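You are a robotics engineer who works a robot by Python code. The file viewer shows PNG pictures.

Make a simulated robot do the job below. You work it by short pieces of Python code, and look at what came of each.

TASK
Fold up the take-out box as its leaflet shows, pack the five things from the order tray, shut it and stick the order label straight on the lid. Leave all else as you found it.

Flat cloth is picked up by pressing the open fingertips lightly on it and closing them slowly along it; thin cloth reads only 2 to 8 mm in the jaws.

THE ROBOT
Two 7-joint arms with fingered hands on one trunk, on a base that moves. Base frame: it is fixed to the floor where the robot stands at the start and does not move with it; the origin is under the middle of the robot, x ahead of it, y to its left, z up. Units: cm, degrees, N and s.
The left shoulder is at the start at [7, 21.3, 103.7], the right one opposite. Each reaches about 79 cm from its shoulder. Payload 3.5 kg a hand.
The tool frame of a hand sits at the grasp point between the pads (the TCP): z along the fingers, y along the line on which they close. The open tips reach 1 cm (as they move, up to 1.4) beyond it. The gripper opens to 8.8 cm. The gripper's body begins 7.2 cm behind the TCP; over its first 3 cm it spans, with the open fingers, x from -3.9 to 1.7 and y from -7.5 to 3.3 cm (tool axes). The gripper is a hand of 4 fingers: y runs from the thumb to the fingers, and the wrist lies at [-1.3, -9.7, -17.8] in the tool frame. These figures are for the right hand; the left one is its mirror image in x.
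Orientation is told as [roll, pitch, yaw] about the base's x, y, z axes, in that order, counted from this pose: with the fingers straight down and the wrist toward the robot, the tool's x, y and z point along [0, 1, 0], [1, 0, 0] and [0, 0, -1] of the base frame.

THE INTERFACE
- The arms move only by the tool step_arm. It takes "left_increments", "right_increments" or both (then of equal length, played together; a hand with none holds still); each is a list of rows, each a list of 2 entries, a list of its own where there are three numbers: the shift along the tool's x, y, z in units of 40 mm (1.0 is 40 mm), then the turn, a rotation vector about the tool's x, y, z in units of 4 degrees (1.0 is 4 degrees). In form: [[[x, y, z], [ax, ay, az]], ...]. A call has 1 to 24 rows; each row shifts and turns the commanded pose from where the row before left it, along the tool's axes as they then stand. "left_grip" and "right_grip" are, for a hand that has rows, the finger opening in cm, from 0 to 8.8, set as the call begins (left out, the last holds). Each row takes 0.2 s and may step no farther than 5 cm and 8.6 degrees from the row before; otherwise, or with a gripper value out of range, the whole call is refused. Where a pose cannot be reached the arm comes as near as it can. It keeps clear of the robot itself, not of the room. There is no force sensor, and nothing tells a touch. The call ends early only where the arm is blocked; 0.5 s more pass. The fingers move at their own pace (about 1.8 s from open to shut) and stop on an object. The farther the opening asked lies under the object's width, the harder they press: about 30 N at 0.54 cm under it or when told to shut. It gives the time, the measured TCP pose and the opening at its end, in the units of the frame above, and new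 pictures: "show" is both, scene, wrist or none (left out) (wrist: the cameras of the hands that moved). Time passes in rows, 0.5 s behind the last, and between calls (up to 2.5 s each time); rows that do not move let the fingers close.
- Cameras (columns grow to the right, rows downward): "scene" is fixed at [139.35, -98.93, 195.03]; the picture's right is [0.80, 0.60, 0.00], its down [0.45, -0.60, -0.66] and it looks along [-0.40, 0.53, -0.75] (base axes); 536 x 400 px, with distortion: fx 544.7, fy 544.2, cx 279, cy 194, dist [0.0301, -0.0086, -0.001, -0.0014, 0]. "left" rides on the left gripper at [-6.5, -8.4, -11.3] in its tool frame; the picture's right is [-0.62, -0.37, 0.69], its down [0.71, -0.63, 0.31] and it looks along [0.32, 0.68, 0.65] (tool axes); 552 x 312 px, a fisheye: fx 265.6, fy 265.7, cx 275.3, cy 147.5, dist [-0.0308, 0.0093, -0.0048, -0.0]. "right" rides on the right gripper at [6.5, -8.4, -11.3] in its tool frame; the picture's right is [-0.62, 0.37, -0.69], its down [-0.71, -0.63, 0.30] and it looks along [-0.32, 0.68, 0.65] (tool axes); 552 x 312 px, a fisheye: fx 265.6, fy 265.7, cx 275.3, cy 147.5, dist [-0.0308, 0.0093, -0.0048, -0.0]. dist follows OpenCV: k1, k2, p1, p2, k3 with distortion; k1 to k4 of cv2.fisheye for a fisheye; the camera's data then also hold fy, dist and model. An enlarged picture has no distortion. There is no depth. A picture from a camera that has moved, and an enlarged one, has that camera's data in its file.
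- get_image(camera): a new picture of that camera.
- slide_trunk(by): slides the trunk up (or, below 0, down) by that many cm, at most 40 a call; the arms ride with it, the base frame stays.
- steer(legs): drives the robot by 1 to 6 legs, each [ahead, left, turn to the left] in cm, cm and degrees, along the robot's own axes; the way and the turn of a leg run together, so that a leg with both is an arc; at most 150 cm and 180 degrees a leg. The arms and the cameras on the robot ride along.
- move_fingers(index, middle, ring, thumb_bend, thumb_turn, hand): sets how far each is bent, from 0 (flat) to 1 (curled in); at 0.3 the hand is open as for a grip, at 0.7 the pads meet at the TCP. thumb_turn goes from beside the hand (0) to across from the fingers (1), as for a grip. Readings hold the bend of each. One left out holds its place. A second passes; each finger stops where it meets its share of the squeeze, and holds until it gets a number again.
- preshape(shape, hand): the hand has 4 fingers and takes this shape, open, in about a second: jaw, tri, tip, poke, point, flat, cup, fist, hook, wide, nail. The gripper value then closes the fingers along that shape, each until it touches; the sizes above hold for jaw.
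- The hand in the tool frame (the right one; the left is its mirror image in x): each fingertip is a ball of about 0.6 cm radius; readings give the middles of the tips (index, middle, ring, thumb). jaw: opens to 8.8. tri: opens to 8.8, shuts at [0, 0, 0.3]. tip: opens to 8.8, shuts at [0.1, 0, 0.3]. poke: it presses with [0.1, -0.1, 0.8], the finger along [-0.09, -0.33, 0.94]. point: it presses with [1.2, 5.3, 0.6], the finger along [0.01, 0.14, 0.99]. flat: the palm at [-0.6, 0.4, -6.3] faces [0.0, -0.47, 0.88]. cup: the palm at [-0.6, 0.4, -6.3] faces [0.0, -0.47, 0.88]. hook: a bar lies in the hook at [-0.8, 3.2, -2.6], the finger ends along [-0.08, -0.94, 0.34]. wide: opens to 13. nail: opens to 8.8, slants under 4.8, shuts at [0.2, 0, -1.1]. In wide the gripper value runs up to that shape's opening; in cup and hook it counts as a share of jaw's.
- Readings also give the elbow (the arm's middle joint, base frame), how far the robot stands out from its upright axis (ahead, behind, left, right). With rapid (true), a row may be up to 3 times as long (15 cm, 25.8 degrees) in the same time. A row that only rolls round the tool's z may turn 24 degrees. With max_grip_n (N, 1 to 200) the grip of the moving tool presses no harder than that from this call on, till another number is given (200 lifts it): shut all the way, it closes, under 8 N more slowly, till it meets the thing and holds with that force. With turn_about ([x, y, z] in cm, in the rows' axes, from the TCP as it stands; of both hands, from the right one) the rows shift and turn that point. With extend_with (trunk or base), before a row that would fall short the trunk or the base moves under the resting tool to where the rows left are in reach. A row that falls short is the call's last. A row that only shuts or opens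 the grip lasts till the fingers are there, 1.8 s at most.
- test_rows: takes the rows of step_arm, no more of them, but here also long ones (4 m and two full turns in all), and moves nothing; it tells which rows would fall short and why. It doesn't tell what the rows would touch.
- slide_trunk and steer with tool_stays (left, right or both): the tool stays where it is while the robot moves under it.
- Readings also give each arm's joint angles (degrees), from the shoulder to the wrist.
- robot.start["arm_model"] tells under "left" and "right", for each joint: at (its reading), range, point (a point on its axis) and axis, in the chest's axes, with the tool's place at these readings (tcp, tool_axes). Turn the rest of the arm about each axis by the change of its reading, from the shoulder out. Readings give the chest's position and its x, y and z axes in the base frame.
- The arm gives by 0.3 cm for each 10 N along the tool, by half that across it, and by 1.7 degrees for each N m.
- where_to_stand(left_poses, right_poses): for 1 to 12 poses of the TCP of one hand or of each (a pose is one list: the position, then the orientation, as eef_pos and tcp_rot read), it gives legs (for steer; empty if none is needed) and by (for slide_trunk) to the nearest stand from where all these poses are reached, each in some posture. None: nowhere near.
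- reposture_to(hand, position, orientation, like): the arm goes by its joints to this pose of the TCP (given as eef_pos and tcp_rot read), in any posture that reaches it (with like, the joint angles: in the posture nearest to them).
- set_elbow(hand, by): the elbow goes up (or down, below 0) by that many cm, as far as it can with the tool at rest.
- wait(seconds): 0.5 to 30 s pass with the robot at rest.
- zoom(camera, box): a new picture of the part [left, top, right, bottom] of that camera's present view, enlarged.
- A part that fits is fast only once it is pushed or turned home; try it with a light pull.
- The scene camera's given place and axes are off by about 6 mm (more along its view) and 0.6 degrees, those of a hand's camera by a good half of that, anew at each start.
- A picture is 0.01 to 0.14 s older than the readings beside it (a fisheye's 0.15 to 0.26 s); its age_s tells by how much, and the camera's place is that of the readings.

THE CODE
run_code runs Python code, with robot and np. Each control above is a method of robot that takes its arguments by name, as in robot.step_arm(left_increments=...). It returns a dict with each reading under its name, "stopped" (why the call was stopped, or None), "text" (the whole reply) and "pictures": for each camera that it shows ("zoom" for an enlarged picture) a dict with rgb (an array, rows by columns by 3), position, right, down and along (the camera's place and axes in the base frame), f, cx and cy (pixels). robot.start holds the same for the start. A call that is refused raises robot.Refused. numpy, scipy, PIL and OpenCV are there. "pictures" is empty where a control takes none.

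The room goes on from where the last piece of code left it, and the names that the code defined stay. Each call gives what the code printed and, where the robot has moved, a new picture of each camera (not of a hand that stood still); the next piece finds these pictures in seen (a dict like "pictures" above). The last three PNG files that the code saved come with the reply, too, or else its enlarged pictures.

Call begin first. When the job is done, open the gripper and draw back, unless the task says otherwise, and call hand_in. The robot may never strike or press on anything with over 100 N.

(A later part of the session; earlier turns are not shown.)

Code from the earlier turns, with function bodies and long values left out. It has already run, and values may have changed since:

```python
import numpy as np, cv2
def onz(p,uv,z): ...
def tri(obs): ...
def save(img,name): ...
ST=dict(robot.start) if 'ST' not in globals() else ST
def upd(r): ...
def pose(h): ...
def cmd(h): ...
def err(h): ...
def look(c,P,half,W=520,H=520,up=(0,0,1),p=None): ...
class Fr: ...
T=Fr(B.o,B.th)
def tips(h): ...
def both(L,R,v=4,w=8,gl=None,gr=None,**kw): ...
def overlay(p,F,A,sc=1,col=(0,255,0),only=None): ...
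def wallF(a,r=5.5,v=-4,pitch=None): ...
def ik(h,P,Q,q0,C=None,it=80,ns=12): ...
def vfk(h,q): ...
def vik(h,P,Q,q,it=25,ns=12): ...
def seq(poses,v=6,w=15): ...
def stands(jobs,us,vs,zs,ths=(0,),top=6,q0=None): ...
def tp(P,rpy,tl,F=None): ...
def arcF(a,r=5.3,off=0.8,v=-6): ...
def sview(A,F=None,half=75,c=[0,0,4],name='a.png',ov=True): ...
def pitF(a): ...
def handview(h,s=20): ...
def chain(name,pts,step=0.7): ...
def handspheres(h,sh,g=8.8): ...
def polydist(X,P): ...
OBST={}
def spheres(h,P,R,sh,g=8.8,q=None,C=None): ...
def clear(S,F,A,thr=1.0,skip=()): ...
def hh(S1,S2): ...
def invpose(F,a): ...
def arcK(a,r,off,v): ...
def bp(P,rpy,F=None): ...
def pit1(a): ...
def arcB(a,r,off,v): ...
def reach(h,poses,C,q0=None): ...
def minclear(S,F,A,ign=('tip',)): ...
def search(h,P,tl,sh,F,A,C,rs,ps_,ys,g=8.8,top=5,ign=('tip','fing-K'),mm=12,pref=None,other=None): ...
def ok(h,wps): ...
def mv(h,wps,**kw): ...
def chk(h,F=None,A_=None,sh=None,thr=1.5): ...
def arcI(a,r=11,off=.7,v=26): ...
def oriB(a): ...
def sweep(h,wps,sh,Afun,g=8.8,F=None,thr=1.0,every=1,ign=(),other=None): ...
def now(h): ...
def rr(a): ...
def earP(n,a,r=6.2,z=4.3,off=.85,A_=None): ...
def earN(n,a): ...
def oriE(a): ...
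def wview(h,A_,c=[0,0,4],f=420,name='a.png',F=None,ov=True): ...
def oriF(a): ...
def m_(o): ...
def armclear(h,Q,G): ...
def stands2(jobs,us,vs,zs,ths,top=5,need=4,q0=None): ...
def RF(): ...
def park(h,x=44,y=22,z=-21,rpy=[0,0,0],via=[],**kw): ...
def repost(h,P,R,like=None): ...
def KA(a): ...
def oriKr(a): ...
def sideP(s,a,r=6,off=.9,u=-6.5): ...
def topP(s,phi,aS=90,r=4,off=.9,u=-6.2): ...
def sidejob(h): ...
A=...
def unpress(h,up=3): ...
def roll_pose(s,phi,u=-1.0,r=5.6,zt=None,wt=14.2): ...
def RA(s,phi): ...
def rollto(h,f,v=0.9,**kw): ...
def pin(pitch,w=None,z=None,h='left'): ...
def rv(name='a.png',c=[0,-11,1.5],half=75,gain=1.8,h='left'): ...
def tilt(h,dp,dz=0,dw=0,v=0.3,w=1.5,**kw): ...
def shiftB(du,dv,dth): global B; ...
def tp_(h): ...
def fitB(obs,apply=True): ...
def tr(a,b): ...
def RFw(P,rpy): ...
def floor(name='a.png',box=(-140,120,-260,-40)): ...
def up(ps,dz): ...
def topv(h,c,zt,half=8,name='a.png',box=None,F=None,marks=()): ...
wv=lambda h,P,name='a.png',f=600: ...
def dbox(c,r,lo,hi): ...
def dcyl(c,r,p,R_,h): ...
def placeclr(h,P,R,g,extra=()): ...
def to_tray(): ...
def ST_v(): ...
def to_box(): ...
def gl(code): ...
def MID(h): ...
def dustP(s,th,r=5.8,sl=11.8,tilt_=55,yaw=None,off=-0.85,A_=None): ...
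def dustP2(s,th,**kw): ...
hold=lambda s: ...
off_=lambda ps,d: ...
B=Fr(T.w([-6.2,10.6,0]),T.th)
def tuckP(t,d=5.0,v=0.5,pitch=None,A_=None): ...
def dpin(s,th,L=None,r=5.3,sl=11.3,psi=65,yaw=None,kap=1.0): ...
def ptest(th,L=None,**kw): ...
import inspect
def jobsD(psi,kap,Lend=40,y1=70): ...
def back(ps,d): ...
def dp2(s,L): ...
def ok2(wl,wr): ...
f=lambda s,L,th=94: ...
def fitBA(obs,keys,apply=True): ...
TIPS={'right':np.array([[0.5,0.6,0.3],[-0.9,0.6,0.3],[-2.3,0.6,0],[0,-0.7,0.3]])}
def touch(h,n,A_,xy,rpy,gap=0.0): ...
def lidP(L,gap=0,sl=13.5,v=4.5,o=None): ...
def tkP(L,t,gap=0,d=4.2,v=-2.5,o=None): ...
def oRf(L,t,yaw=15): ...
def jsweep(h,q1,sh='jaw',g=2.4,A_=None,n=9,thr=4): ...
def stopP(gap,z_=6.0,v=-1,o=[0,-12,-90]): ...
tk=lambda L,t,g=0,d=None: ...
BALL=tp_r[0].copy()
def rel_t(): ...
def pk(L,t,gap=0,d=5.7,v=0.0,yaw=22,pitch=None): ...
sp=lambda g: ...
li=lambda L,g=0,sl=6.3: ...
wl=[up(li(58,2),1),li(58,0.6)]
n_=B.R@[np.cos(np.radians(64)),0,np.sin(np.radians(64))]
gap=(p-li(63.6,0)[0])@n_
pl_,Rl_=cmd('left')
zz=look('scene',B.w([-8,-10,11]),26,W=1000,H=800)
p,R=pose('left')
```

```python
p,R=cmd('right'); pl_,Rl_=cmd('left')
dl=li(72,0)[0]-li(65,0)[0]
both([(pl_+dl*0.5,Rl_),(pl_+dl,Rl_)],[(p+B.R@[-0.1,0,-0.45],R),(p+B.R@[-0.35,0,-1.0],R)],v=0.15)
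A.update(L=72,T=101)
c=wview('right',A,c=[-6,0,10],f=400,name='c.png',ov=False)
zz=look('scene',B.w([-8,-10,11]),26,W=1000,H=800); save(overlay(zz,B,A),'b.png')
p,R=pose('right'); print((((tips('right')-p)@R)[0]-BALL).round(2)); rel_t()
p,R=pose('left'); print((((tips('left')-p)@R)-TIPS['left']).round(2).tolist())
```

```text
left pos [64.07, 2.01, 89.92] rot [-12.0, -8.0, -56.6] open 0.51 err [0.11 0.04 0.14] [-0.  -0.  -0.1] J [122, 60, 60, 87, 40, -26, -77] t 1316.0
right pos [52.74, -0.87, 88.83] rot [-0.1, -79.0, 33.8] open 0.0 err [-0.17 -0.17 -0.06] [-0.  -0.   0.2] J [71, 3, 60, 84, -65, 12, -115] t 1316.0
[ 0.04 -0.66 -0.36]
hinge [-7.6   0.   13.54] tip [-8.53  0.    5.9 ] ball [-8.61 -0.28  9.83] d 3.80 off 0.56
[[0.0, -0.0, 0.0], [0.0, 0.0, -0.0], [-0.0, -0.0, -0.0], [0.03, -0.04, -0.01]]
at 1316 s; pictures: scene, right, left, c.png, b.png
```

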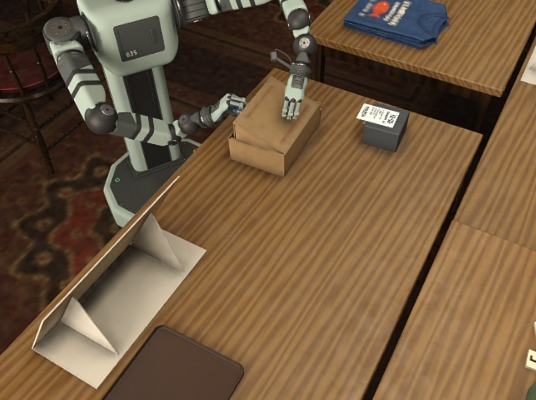

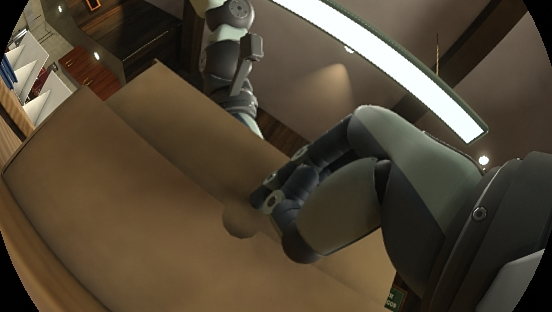

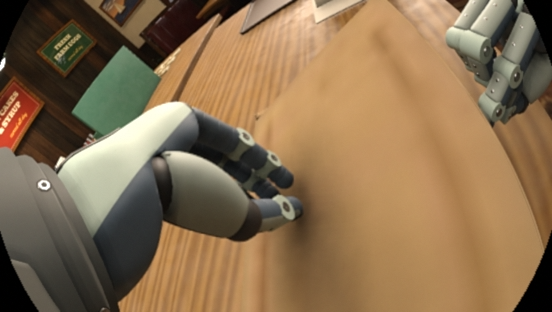

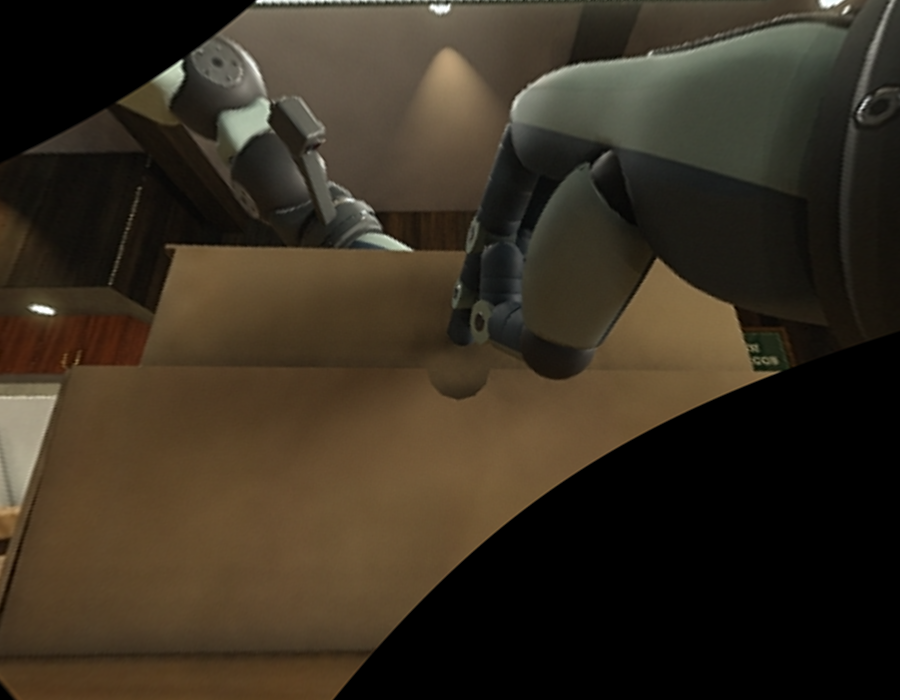

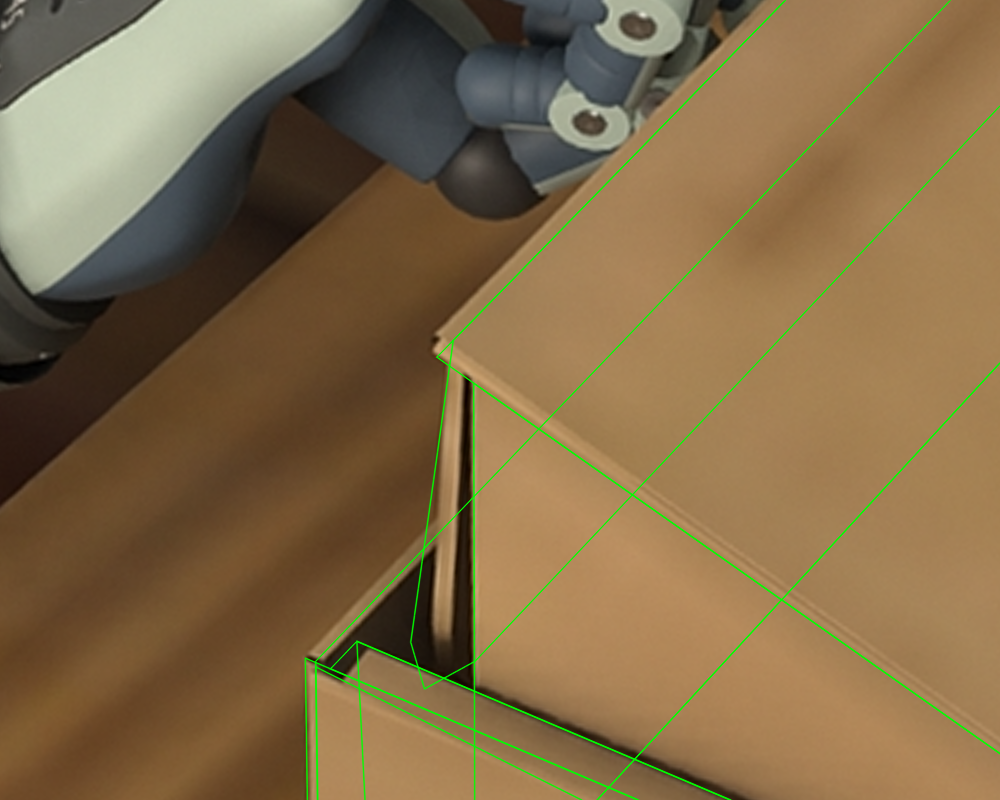

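```python
p,R=cmd('right')
mv('right',[(p+B.R@[-1.5,0,0.2],R),(p+B.R@[-4,0,1.5],R)],v=0.4)
mv('right',[bp([-17,-3,17],[0,-60,22])],v=2,w=4)
pl_,Rl_=cmd('left')
w=[(pl_+li(L,0)[0]-li(72,0)[0],Rl_) for L in (76,80,84)]
mv('left',w,v=0.2)
A.update(L=83,T=94)
z=sview(A,c=[0,0,7],half=75)
c=wview('right',A,c=[-6,0,8],f=400,name='c.png',ov=False)
p,R=pose('left'); print((((tips('left')-p)@R)-TIPS['left']).round(2).tolist())
```

```text
right pos [48.76, -1.64, 90.18] rot [-0.1, -79.0, 33.7] open 0.0 err [-0.23 -0.15 -0.21] [-0.  -0.   0.1] J [72, 8, 58, 98, -68, 14, -124] t 1318.8
right pos [44.68, -5.06, 95.22] rot [-0.4, -60.2, 33.8] open 0.0 err [-0.07  0.02 -0.11] [-0.1 -0.3 -0. ] J [96, 23, 59, 126, -46, 37, -111] t 1320.2
left pos [63.36, 1.68, 88.47] rot [-12.2, -8.1, -56.6] open 0.62 err [-0.15 -0.2  -0.05] [-0.2  0.1 -0.1] J [120, 62, 60, 89, 38, -24, -77] t 1322.5
[[-0.0, -0.0, 0.0], [-0.0, -0.0, 0.0], [-0.0, -0.0, 0.0], [-0.08, 0.04, -0.09]]
at 1322 s; pictures: scene, right, left, a.png, c.png
```

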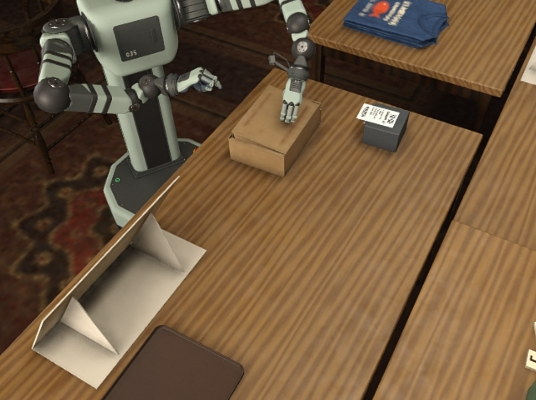

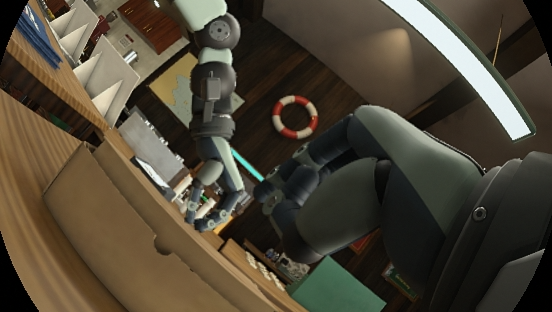

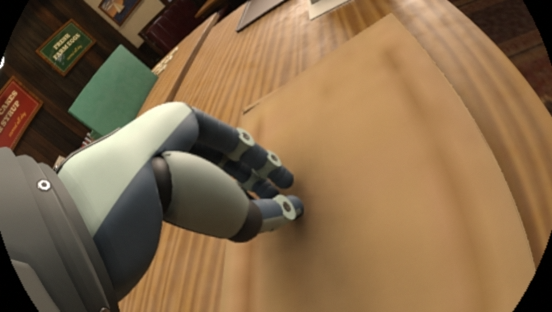

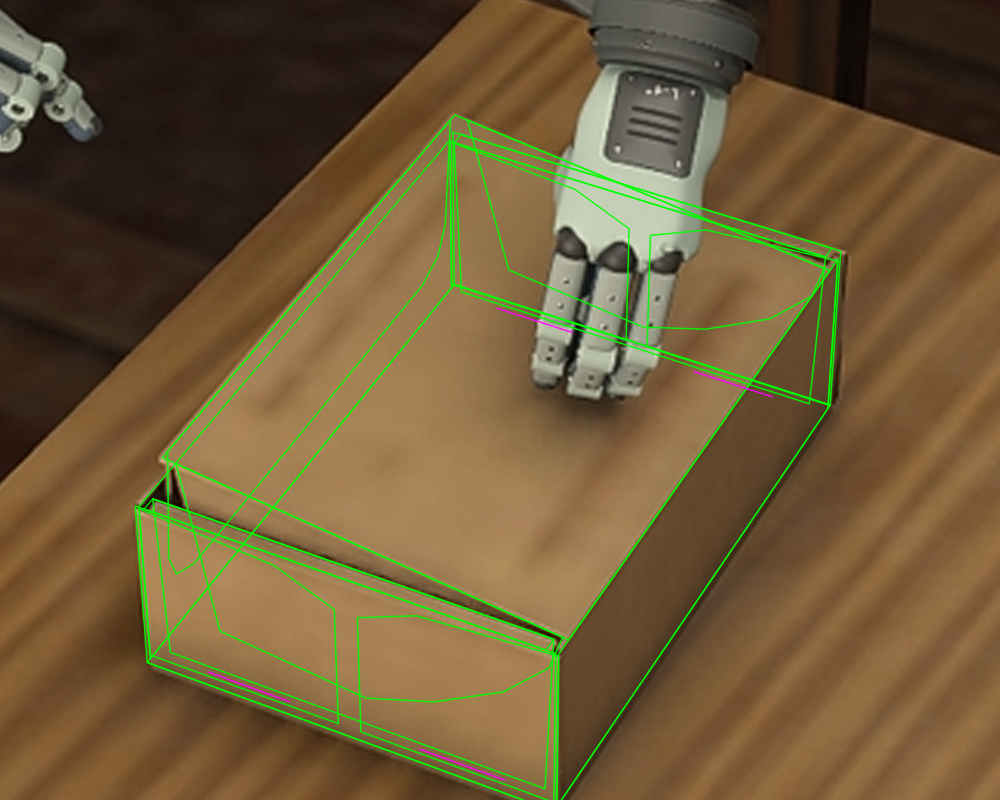

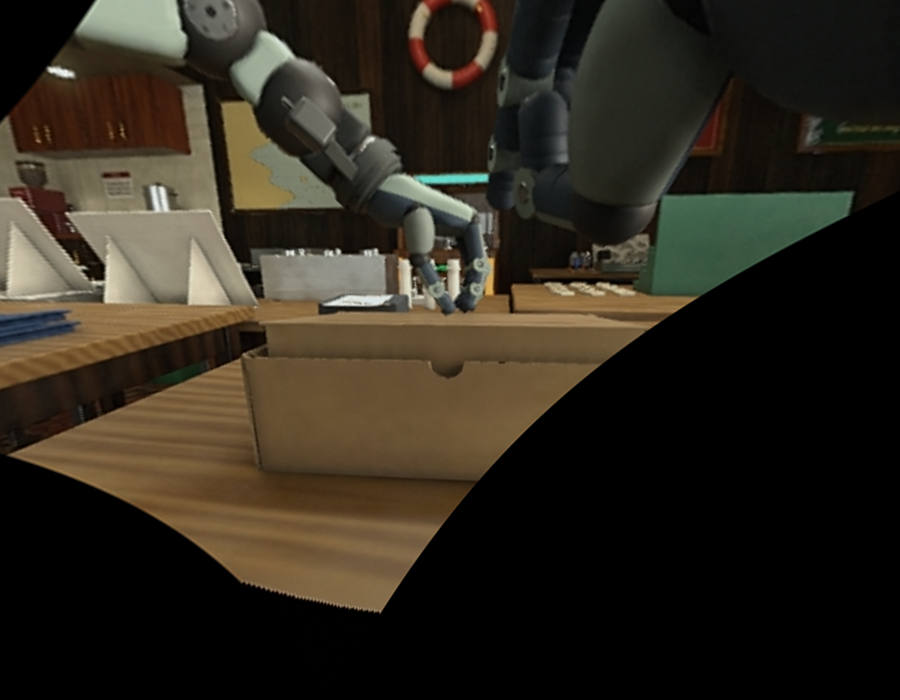

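```python
pl_,Rl_=cmd('left')
mv('left',[(pl_+[0,0,1.0],Rl_),(pl_+[0,0,3.2],Rl_)],v=0.5)
c=wview('right',A,c=[-6,0,8],f=500,name='b.png')
li2=lambda L,g=0: lidP(L,g,sl=14,v=0.5,o=[-5,-8,-60])
mv('left',[li2(82,1.5)],v=1.5,w=3)
mv('left',[li2(83,0),li2(87,0),li2(90.5,0)],v=0.3)
A.update(L=90,T=88)
z=sview(A,c=[0,0,6],half=70,ov=False)
c=wview('right',A,c=[-6,0,8],f=500,name='c.png',ov=False)
p,R=pose('left'); print((((tips('left')-p)@R)-TIPS['left']).round(2).tolist(),[B.l(t).round(2).tolist() for t in tips('left')])
```

```text
left pos [63.58, 1.91, 91.32] rot [-12.3, -8.0, -56.6] open 0.56 err [ 0.07  0.03 -0.4 ] [-0.2  0.2 -0.1] J [124, 60, 60, 88, 42, -27, -76] t 1324.9
left pos [56.45, 1.13, 90.8] rot [-5.1, -8.2, -48.4] open 0.56 err [-0.03  0.14 -0.33] [-0.2 -0.1  0.1] J [130, 69, 63, 116, 50, -2, -61] t 1326.4
left pos [56.05, 0.96, 87.45] rot [-5.1, -8.1, -48.4] open 0.55 err [ 0.03  0.06 -0.1 ] [-0.1  0.   0.1] J [126, 70, 61, 118, 46, 3, -62] t 1329.4
[[-0.0, -0.0, 0.0], [-0.0, -0.0, -0.0], [-0.0, 0.0, 0.0], [0.04, 0.19, -0.15]] [[-4.73, -0.37, 8.95], [-3.56, 0.34, 8.81], [-2.29, 0.98, 9.01], [-5.06, 1.35, 8.79]]
at 1329 s; pictures: scene, left, b.png, a.png, c.png
```

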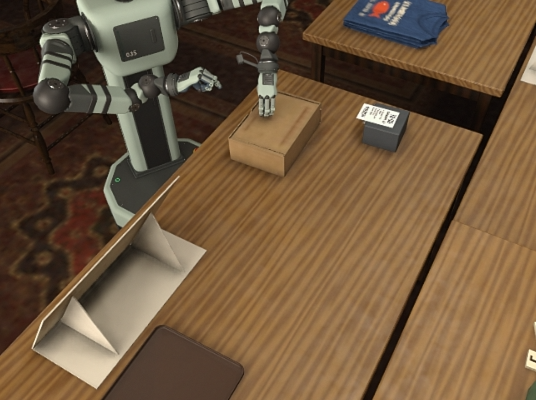

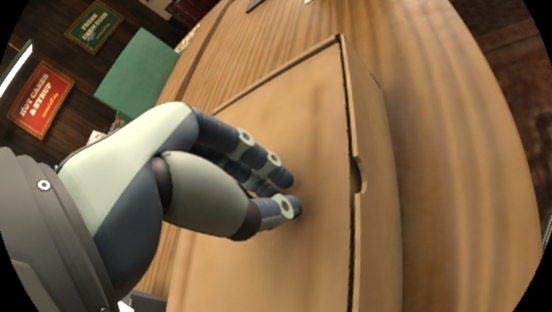

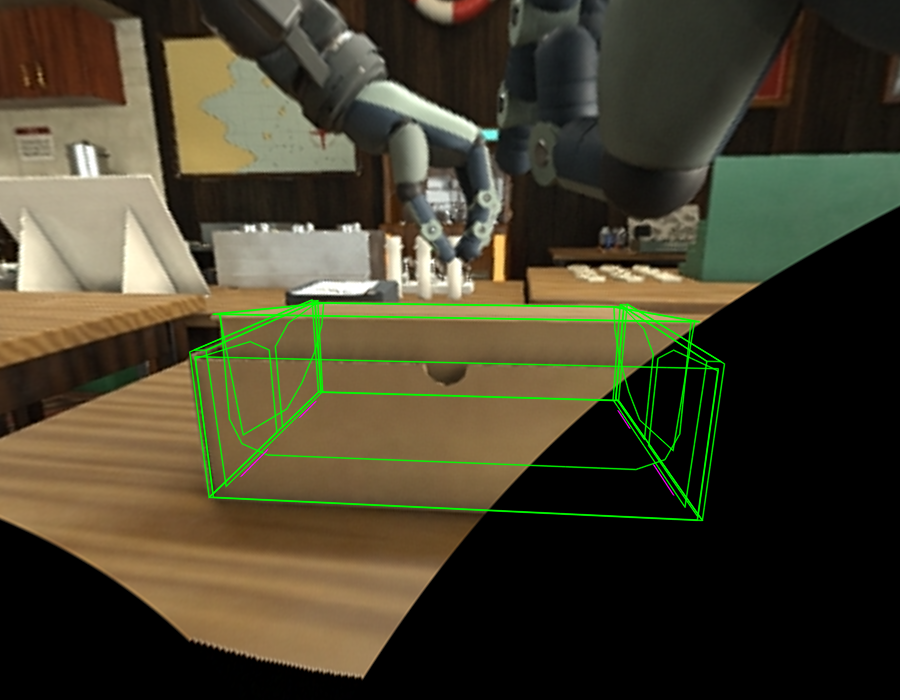

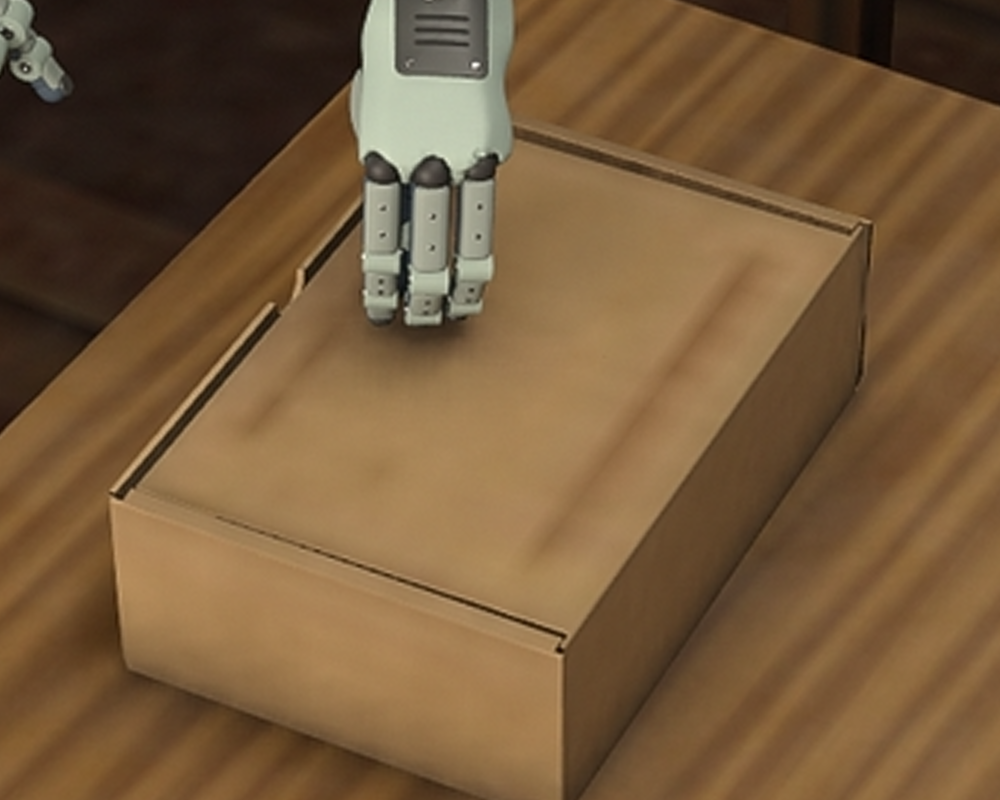

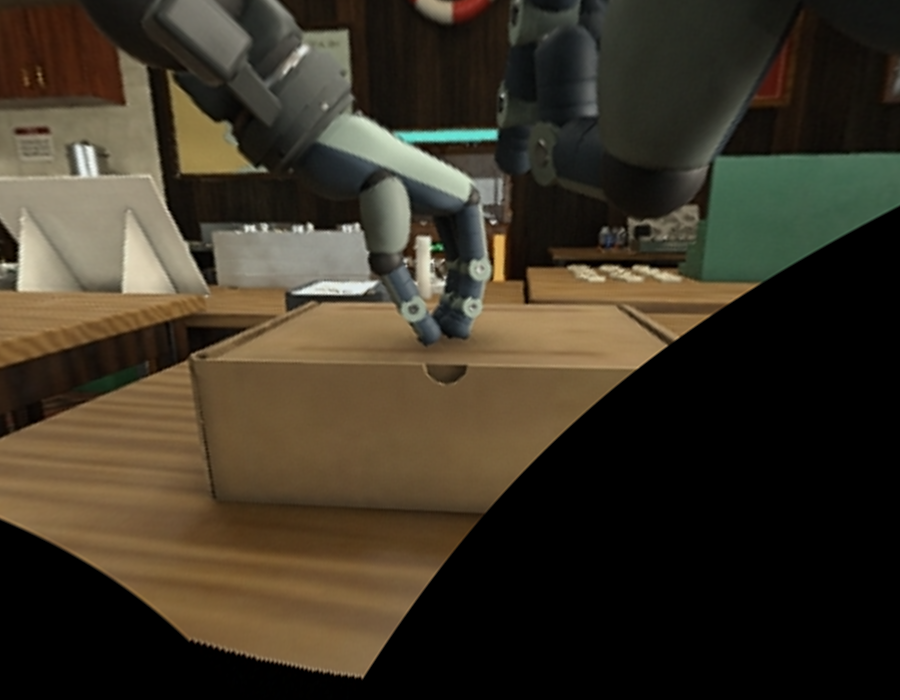

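```python
p,R=cmd('left')
mv('left',[(p-[0,0,0.2],R)],v=0.1)
print([B.l(t).round(2).tolist() for t in tips('left')])
mv('left',[(p+[0,0,1],R),(p+[0,0,4],R)],v=0.5)
mv('left',[bp([-4,12,24],[-5,-8,-45])],v=3,w=5)
upd(robot.wait(seconds=4))
z=sview(A,c=[0,0,6],half=70,ov=False)
c=wview('right',A,c=[-6,0,8],f=600,name='c.png',ov=False)
```

```text
left pos [56.04, 0.97, 87.32] rot [-5.1, -8.1, -48.6] open 0.6 err [ 0.02  0.07 -0.03] [-0.1  0.  -0.1] J [126, 70, 61, 118, 45, 3, -62] t 1330.3
[[-4.74, -0.36, 8.82], [-3.57, 0.34, 8.68], [-2.3, 0.98, 8.88], [-5.16, 1.47, 8.7]]
left pos [55.88, 0.89, 91.27] rot [-5.1, -8.0, -48.6] open 0.42 err [-0.14 -0.01 -0.28] [-0.1  0.1 -0.1] J [131, 68, 63, 117, 50, -2, -60] t 1332.6
left pos [54.71, 12.23, 101.93] rot [-5.2, -7.6, -33.6] open 0.42 err [ 0.2   0.02 -0.4 ] [ 0.1  0.4 -0.1] J [153, 77, 69, 115, 80, -11, -55] t 1334.3
at 1338 s; pictures: scene, left, a.png, c.png
```

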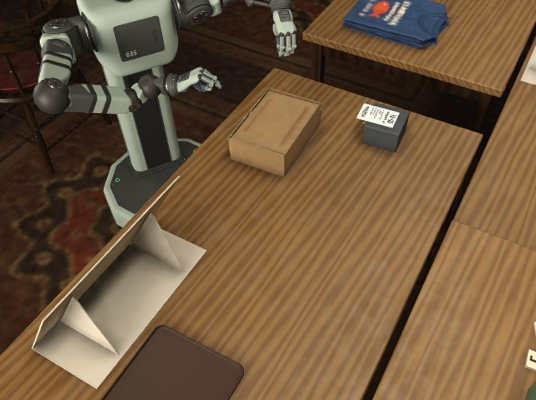

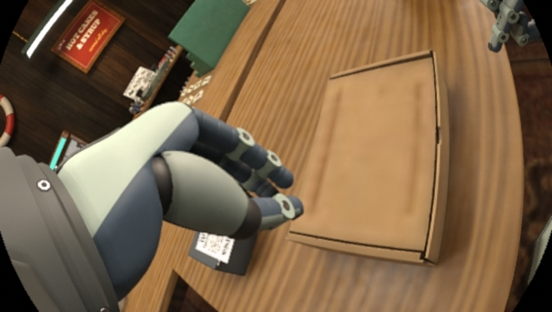

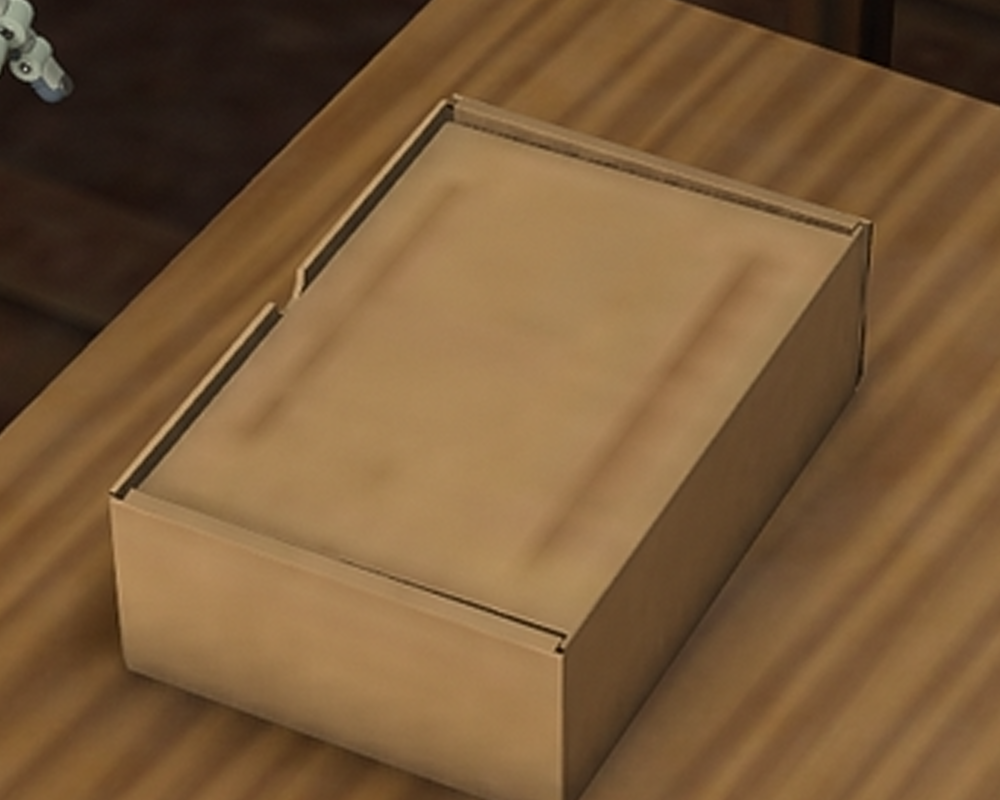

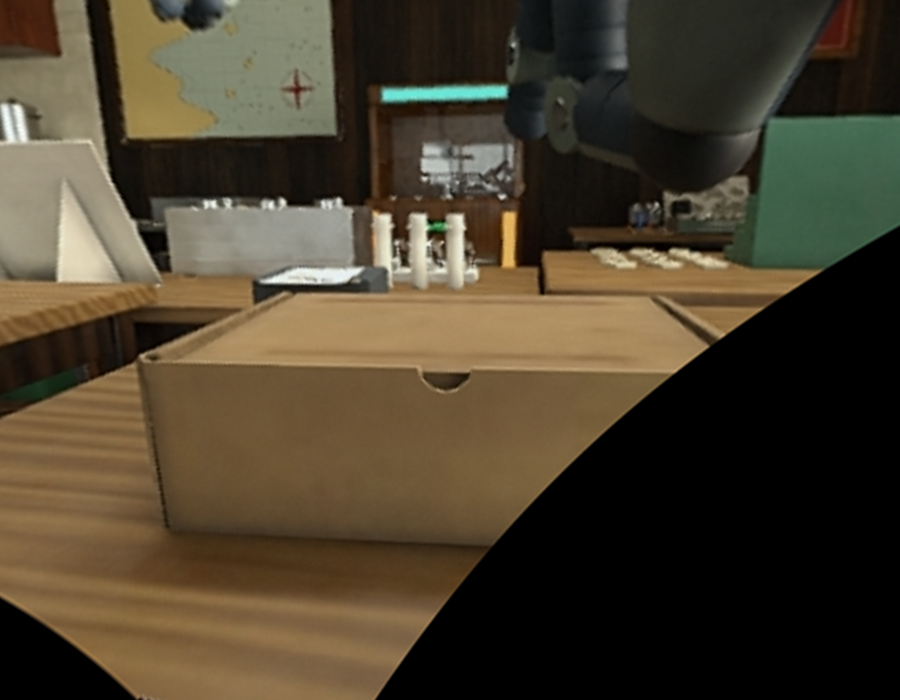

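```python
A.update(L=91,T=87)
w=[(T.w([-34,-15,26]),T.rot([15,-40,0])),(T.w([-44,-45,24]),T.rot([35,-25,-45]))]
print(ok('right',w)); sweep('right',w,'poke',A,g=0,thr=6)
```

```text
True
0 [128, 77, 77, 136, 26, 5, -54] 0.0 {}
1 [117, 91, 89, 99, 45, -12, -57] 0.0 {}
at 1338 s; pictures: scene
```

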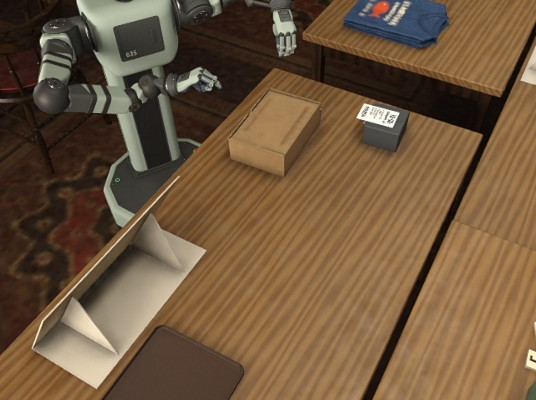

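```python
mv('right',w,v=4,w=8)
z=look('right',T.w([-14,-64,8]),55,W=1000,H=800); save(z['rgb'],'a.png')
```

```text
right pos [30.04, -60.3, 102.14] rot [35.1, -25.0, -36.4] open 0.0 err [-0.5  -0.33 -0.19] [ 0.1 -0.1 -0.1] J [156, 93, 52, 99, 48, -11, -59] t 1341.8
at 1342 s; pictures: scene, right, a.png
```

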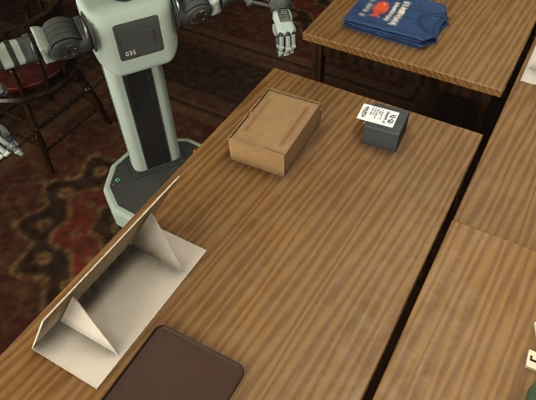

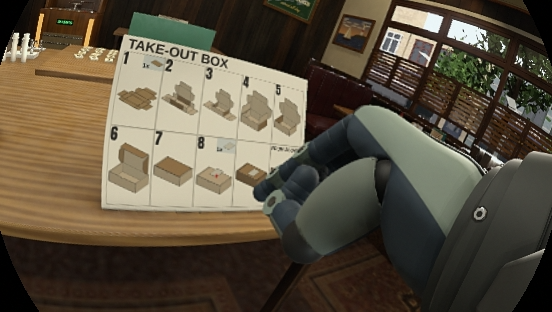

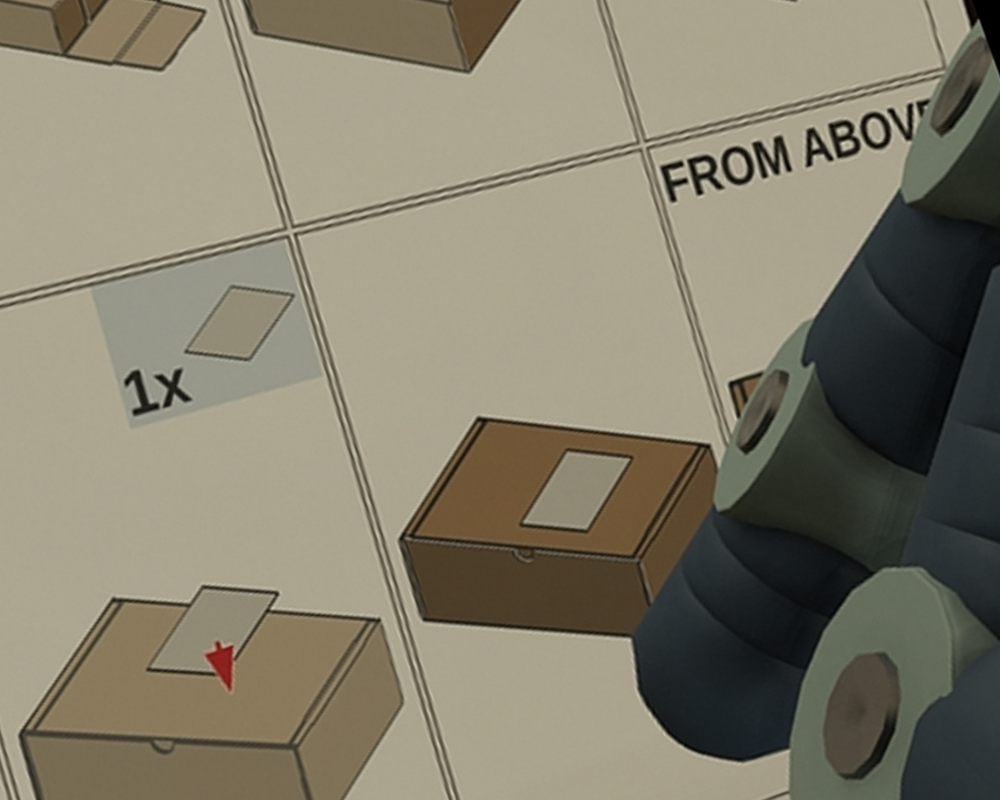

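```python
wr=[(T.w([-32,-20,27]),T.rot([25,-20,0])),bp([-6,-22,24],[35,0,25])]
sweep('right',wr,'poke',A,g=0,thr=5); mv('right',wr,v=4,w=8)
print(OBST)
wl=[(T.w([-2,36,24]),T.rot([-5,-30,-28])),(T.w([5,36,16]),T.rot([0,-50,-25]))]
print(ok('left',wl)); sweep('left',wl,'jaw',A,g=3,thr=5)
```

```text
0 [126, 64, 81, 109, 41, -24, -50] 0.0 {}
1 [105, -8, 53, 7, 0, -89, -30] 3.6 {}
right hand would fall short: row 2 (row 2: the arm is stretched; short by 3.2 cm and 5.0 degrees; no clear posture reaches the last pose from here; it does with the base 10.0 cm ahead and 0.0 to the left; it does with the tool turned by [15.0, -20.0, -17.0] degrees about the base axes; with extend_with the robot looks for a place from which the rows are in reach)
Traceback (most recent call last):
  File "code297", line 2, in <module>
    sweep('right',wr,'poke',A,g=0,thr=5); mv('right',wr,v=4,w=8)
                                          ~~^^^^^^^^^^^^^^^^^^^^
  File "code48", line 9, in mv
    if not ok(h,wps): raise RuntimeError('not in reach; nothing moved')
                      ^^^^^^^^^^^^^^^^^^^^^^^^^^^^^^^^^^^^^^^^^^^^^^^^^
RuntimeError: not in reach; nothing moved
at 1342 s; pictures: scene
```

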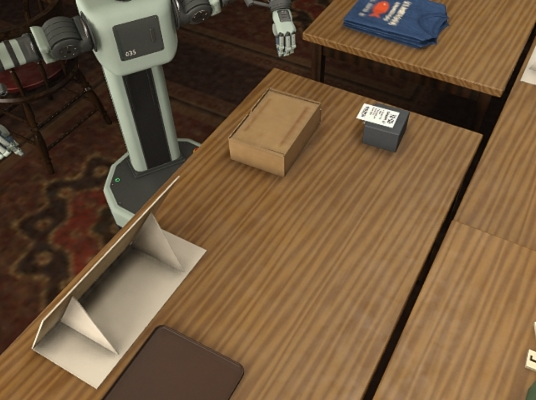

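```python
wr=[(T.w([-32,-20,27]),T.rot([25,-20,0]))]
mv('right',wr,v=4,w=8)
print(OBST)
wl=[(T.w([-2,36,24]),T.rot([-5,-30,-28])),(T.w([5,36,16]),T.rot([0,-50,-25]))]
print(ok('left',wl)); sweep('left',wl,'jaw',A,g=3,thr=5)
```

```text
right pos [38.43, -33.84, 104.8] rot [25.0, -20.0, 8.9] open 0.0 err [-0.15 -0.4  -0.53] [0.  0.  0.1] J [144, 62, 57, 111, 28, -26, -46] t 1344.0
{'disp': ([15, 22, 0], [31, 35, 7.2]), 'leaf': [(-20, -35.3, 0), (-4, -35.3, 26.5), (-4, -77, 26.5), (-20, -77, 0)], 'leafbase': ([-20, -77, 0], [0, -35, 0.3]), 'strut': ([-18, -72, 0], [-1, -42, 12])}
True
0 [117, 106, 105, 114, 64, 1, -75] 0.0 {}
1 [104, 111, 72, 114, 0, 12, -96] 0.0 {}
at 1344 s; pictures: scene, right
```

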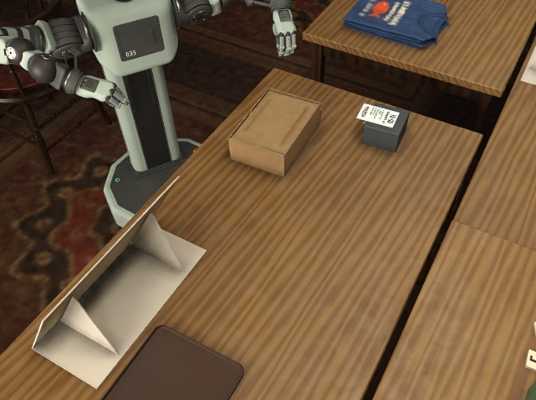

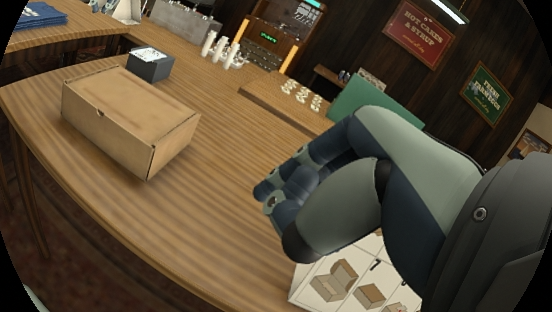

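```python
mv('left',wl,v=3,w=6,grip=3.0)
z=look('left',T.w([19,28.8,6]),60,W=1000,H=700); save(z['rgb'],'a.png')
zs=look('scene',T.w([20,29,5]),32,W=1000,H=800); save(zs['rgb'],'b.png')
print(T.l(z['position']),T.l(ST['left_elbow']))
```

```text
left pos [66.43, 27.59, 94.32] rot [0.1, -49.9, -16.2] open 2.83 err [-0.19  0.04 -0.01] [0.1 0.1 0.1] J [144, 122, 55, 114, 22, 14, -107] t 1347.2
[-10.58  36.01  16.48] [-37.93  58.56  12.54]
at 1347 s; pictures: scene, left, a.png, b.png
```

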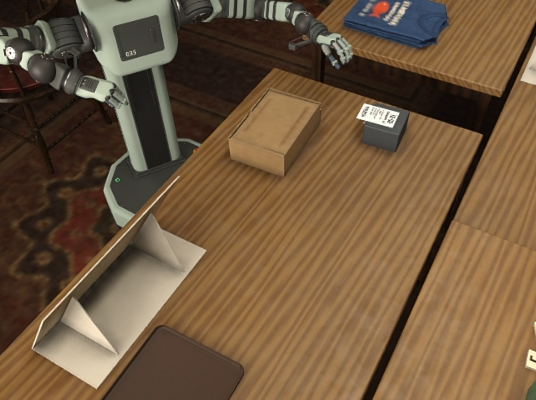

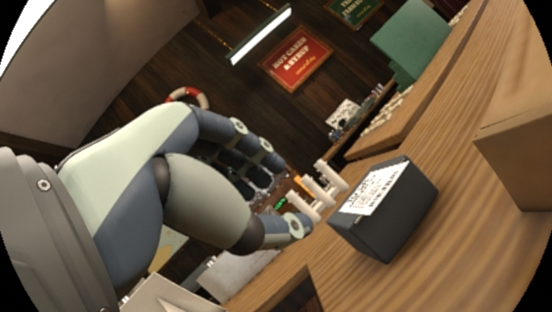

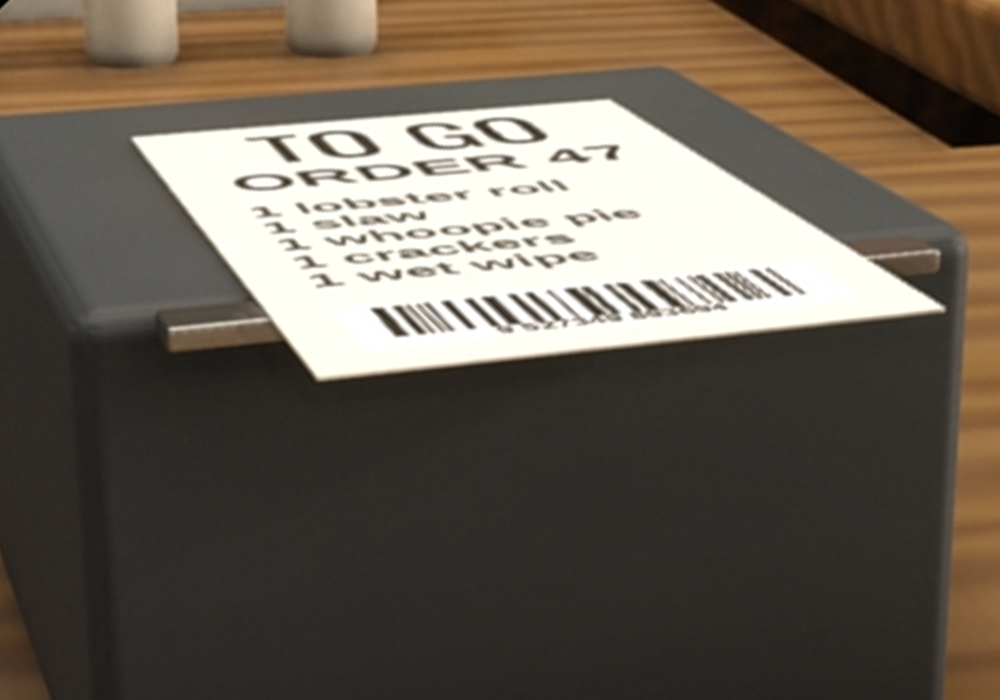

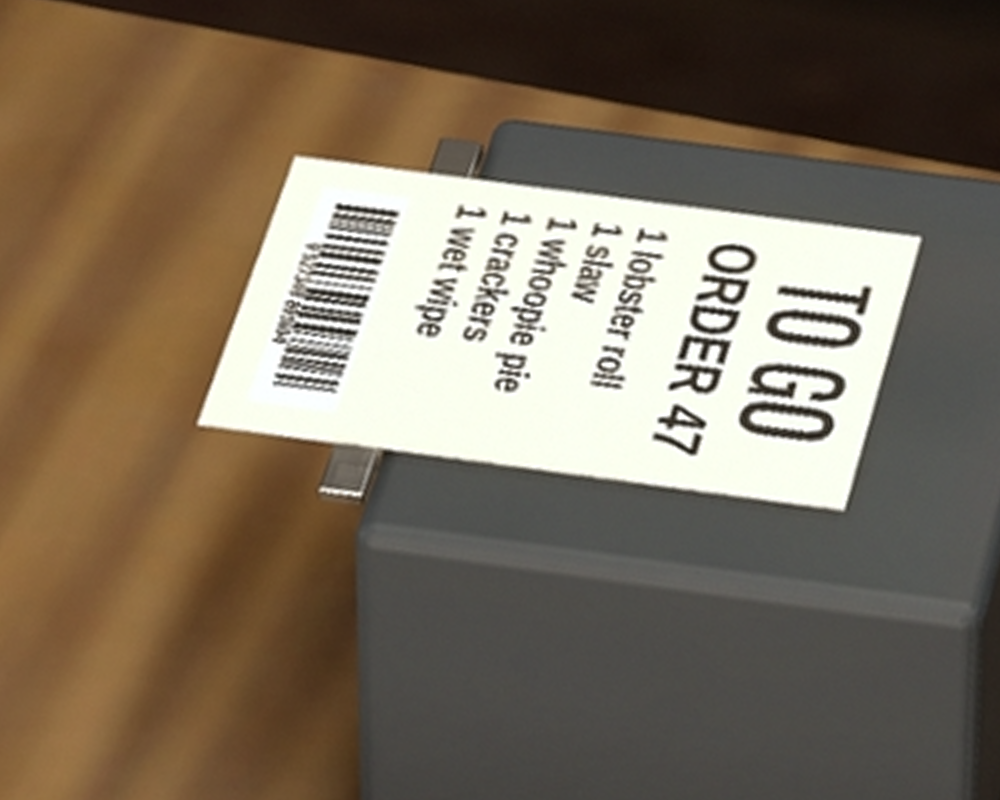

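```python
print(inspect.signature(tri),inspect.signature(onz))
pl4=[(316,380),(944,310),(613,99),(132,137)]; ps4=[(295,156),(197,425),(845,510),(921,237)]
for a_,b_ in zip(pl4,ps4):
    try: o=tri([(z,a_),(zs,b_)])
    except Exception as e: o=tri(z,a_,zs,b_)
    print(T.l(o[0] if isinstance(o,tuple) else o).round(2), o[1] if isinstance(o,tuple) else '', T.l(onz(z,a_,T.w([0,0,6.88])[2])).round(2), T.l(onz(zs,b_,T.w([0,0,6.88])[2])).round(2))
```

```text
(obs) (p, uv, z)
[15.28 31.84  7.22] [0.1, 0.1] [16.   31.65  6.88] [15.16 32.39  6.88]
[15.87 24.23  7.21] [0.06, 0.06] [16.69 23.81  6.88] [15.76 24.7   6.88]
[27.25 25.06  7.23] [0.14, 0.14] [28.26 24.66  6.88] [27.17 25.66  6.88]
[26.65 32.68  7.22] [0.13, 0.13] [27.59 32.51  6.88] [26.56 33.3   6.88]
at 1347 s; pictures: none, as the robot has not moved
```

```python
LB=Fr(T.w([21.26,28.45,7.22]),T.th+4.2)
OBST['disp']=([18.5,22,0],[32,35,7.1])
def lpick(back_=0,pitch=-57,ins=1.3,dz=0.0,v=0.0):
    R=LB.rot([0,pitch,0]); return (LB.w([-5.71+ins-back_,v,dz])-R@[0.05,0,0.3],R)
Bn=Fr(B.w([0,-9,0]),B.th)
for pitch in (-52,-57,-62,-67):
    for g in (0.1,2.0):
        S=spheres('left',*lpick(0,pitch),'jaw',g); print(pitch,g,clear(S,Bn,A,4))
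print(S[-6:] if isinstance(S,list) else type(S))
```

```text
-52 0.1 {'cam-K': 3.1, 'cam-L': 3.7, 'cam-Kl': 2.7, 'cam-Dl': 3.5, 'cam-Sl': 2.5, 'cam-Gl': 2.6, 'cam-Il': 3.3, 'thumb-disp': 2.2, 'ttip-disp': 0.5, 'fing-disp': 1.0, 'tip-disp': -0.2}
-52 2.0 {'cam-K': 3.1, 'cam-L': 3.7, 'cam-Kl': 2.7, 'cam-Dl': 3.5, 'cam-Sl': 2.5, 'cam-Gl': 2.6, 'cam-Il': 3.3, 'thumb-disp': 2.5, 'ttip-disp': 1.1, 'fing-disp': 1.4, 'tip-disp': -0.1}
-57 0.1 {'cam-K': 3.1, 'cam-L': 4.0, 'cam-Kl': 2.7, 'cam-Dl': 3.5, 'cam-Sl': 2.5, 'cam-Gl': 3.0, 'cam-Il': 3.3, 'thumb-disp': 2.1, 'ttip-disp': 0.5, 'fing-disp': 1.1, 'tip-disp': -0.2}
-57 2.0 {'cam-K': 3.1, 'cam-L': 4.0, 'cam-Kl': 2.7, 'cam-Dl': 3.5, 'cam-Sl': 2.5, 'cam-Gl': 3.0, 'cam-Il': 3.3, 'thumb-disp': 2.5, 'ttip-disp': 1.0, 'fing-disp': 1.5, 'tip-disp': 0.0}
-62 0.1 {'cam-K': 3.0, 'cam-Kl': 2.7, 'cam-Dl': 3.4, 'cam-Sl': 2.5, 'cam-Gl': 3.7, 'cam-Il': 3.3, 'wrist-table': 4.0, 'cam-table': 3.5, 'thumb-disp': 2.1, 'ttip-disp': 0.4, 'fing-disp': 1.2, 'tip-disp': -0.1}
-62 2.0 {'cam-K': 3.0, 'cam-Kl': 2.7, 'cam-Dl': 3.4, 'cam-Sl': 2.5, 'cam-Gl': 3.7, 'cam-Il': 3.3, 'wrist-table': 4.0, 'cam-table': 3.5, 'thumb-disp': 2.4, 'ttip-disp': 0.9, 'fing-disp': 1.6, 'tip-disp': 0.2}
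-67 0.1 {'cam-base': 3.9, 'cam-K': 3.0, 'cam-Kl': 2.7, 'cam-Dl': 3.5, 'cam-Sl': 2.5, 'cam-Il': 3.3, 'wrist-table': 2.2, 'cam-table': 2.2, 'flange-table': 3.8, 'thumb-disp': 2.0, 'ttip-disp': 0.4, 'fing-disp': 1.3, 'tip-disp': -0.1}
-67 2.0 {'cam-base': 3.9, 'cam-K': 3.0, 'cam-Kl': 2.7, 'cam-Dl': 3.5, 'cam-Sl': 2.5, 'cam-Il': 3.3, 'wrist-table': 2.2, 'cam-table': 2.2, 'flange-table': 3.8, 'thumb-disp': 2.3, 'ttip-disp': 0.7, 'fing-disp': 1.7, 'tip-disp': 0.3}
<class 'tuple'>
at 1347 s; pictures: none, as the robot has not moved
```

```python
oP=[-20,0,3]
def pushP(dv,z_=3.5): return bp([0,14.0+dv,z_],oP)
for dv in (0.5,0.2,0):
    S=spheres('left',*pushP(dv),'jaw',7); print(dv,{k:v for k,v in clear(S,B,A,2).items() if k.endswith('Sl') or k.endswith('Gl') or 'disp' in k or 'table' in k})
wl=[(T.w([-3,34,17]),T.rot([-10,-20,-10])),up(pushP(3.5),4),pushP(3.0)]
print(ok('left',wl+[pushP(0),pushP(-9)])); sweep('left',wl,'jaw',A,g=7,thr=3)
```

```text
0.5 {'thumb-Sl': 0.5, 'ttip-Sl': 0.1, 'fing-Sl': 0.4, 'tip-Sl': 0.0, 'thumb-Gl': 1.6, 'fing-Gl': 1.5}
0.2 {'thumb-Sl': 0.2, 'ttip-Sl': -0.2, 'fing-Sl': 0.1, 'tip-Sl': -0.3, 'thumb-Gl': 1.3, 'fing-Gl': 1.2}
0 {'thumb-Sl': 0.0, 'ttip-Sl': -0.4, 'fing-Sl': -0.1, 'tip-Sl': -0.5, 'thumb-Gl': 1.1, 'fing-Gl': 1.0}
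True
0 [111, 102, 101, 124, 70, 19, -49] 0.0 {}
1 [104, 91, 91, 125, 74, 22, -15] 0.0 {}
2 [102, 92, 83, 125, 64, 27, -18] 0.0 {'ttip-Sl': 2.6, 'tip-Sl': 2.5, 'ttip-Fl': 2.8, 'tip-Kl': 2.8, 'fing-Sl': 2.9, 'tip-table': 2.6}
at 1347 s; pictures: scene
```

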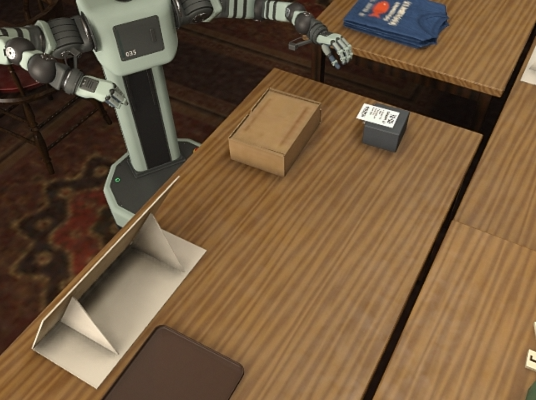

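```python
mv('left',wl,v=3,w=6,grip=7)
mv('left',[pushP(0.8)],v=0.8)
mv('left',[pushP(-8.6)],v=0.8)
mv('left',[pushP(-6.5),up(pushP(-5.5),8)],v=1.2)
shiftB(0,-9,0)
z=sview(A,c=[0,0,5],half=70)
```

```text
left pos [57.18, 17.68, 81.56] rot [-19.6, 0.2, 14.4] open 7.18 err [-0.25 -0.22 -0.27] [ 0.3  0.3 -0.1] J [126, 92, 60, 126, 66, 28, -17] t 1350.3
left pos [57.64, 15.67, 81.61] rot [-19.7, 0.0, 14.4] open 7.18 err [-0.23 -0.08 -0.22] [ 0.3  0.1 -0.1] J [124, 87, 59, 125, 65, 29, -13] t 1351.5
left pos [59.61, 6.61, 81.79] rot [-19.7, 0.0, 14.5] open 7.05 err [-0.13  0.08 -0.04] [0.3 0.1 0. ] J [120, 64, 58, 120, 63, 30, 6] t 1354.4
left pos [59.21, 9.63, 89.77] rot [-19.7, 0.0, 14.4] open 7.05 err [ 0.09  0.06 -0.06] [ 0.3  0.1 -0.1] J [134, 69, 62, 121, 75, 18, 4] t 1356.7
B [-4.32  1.9   0.  ] 2.7
at 1357 s; pictures: scene, left, a.png
```

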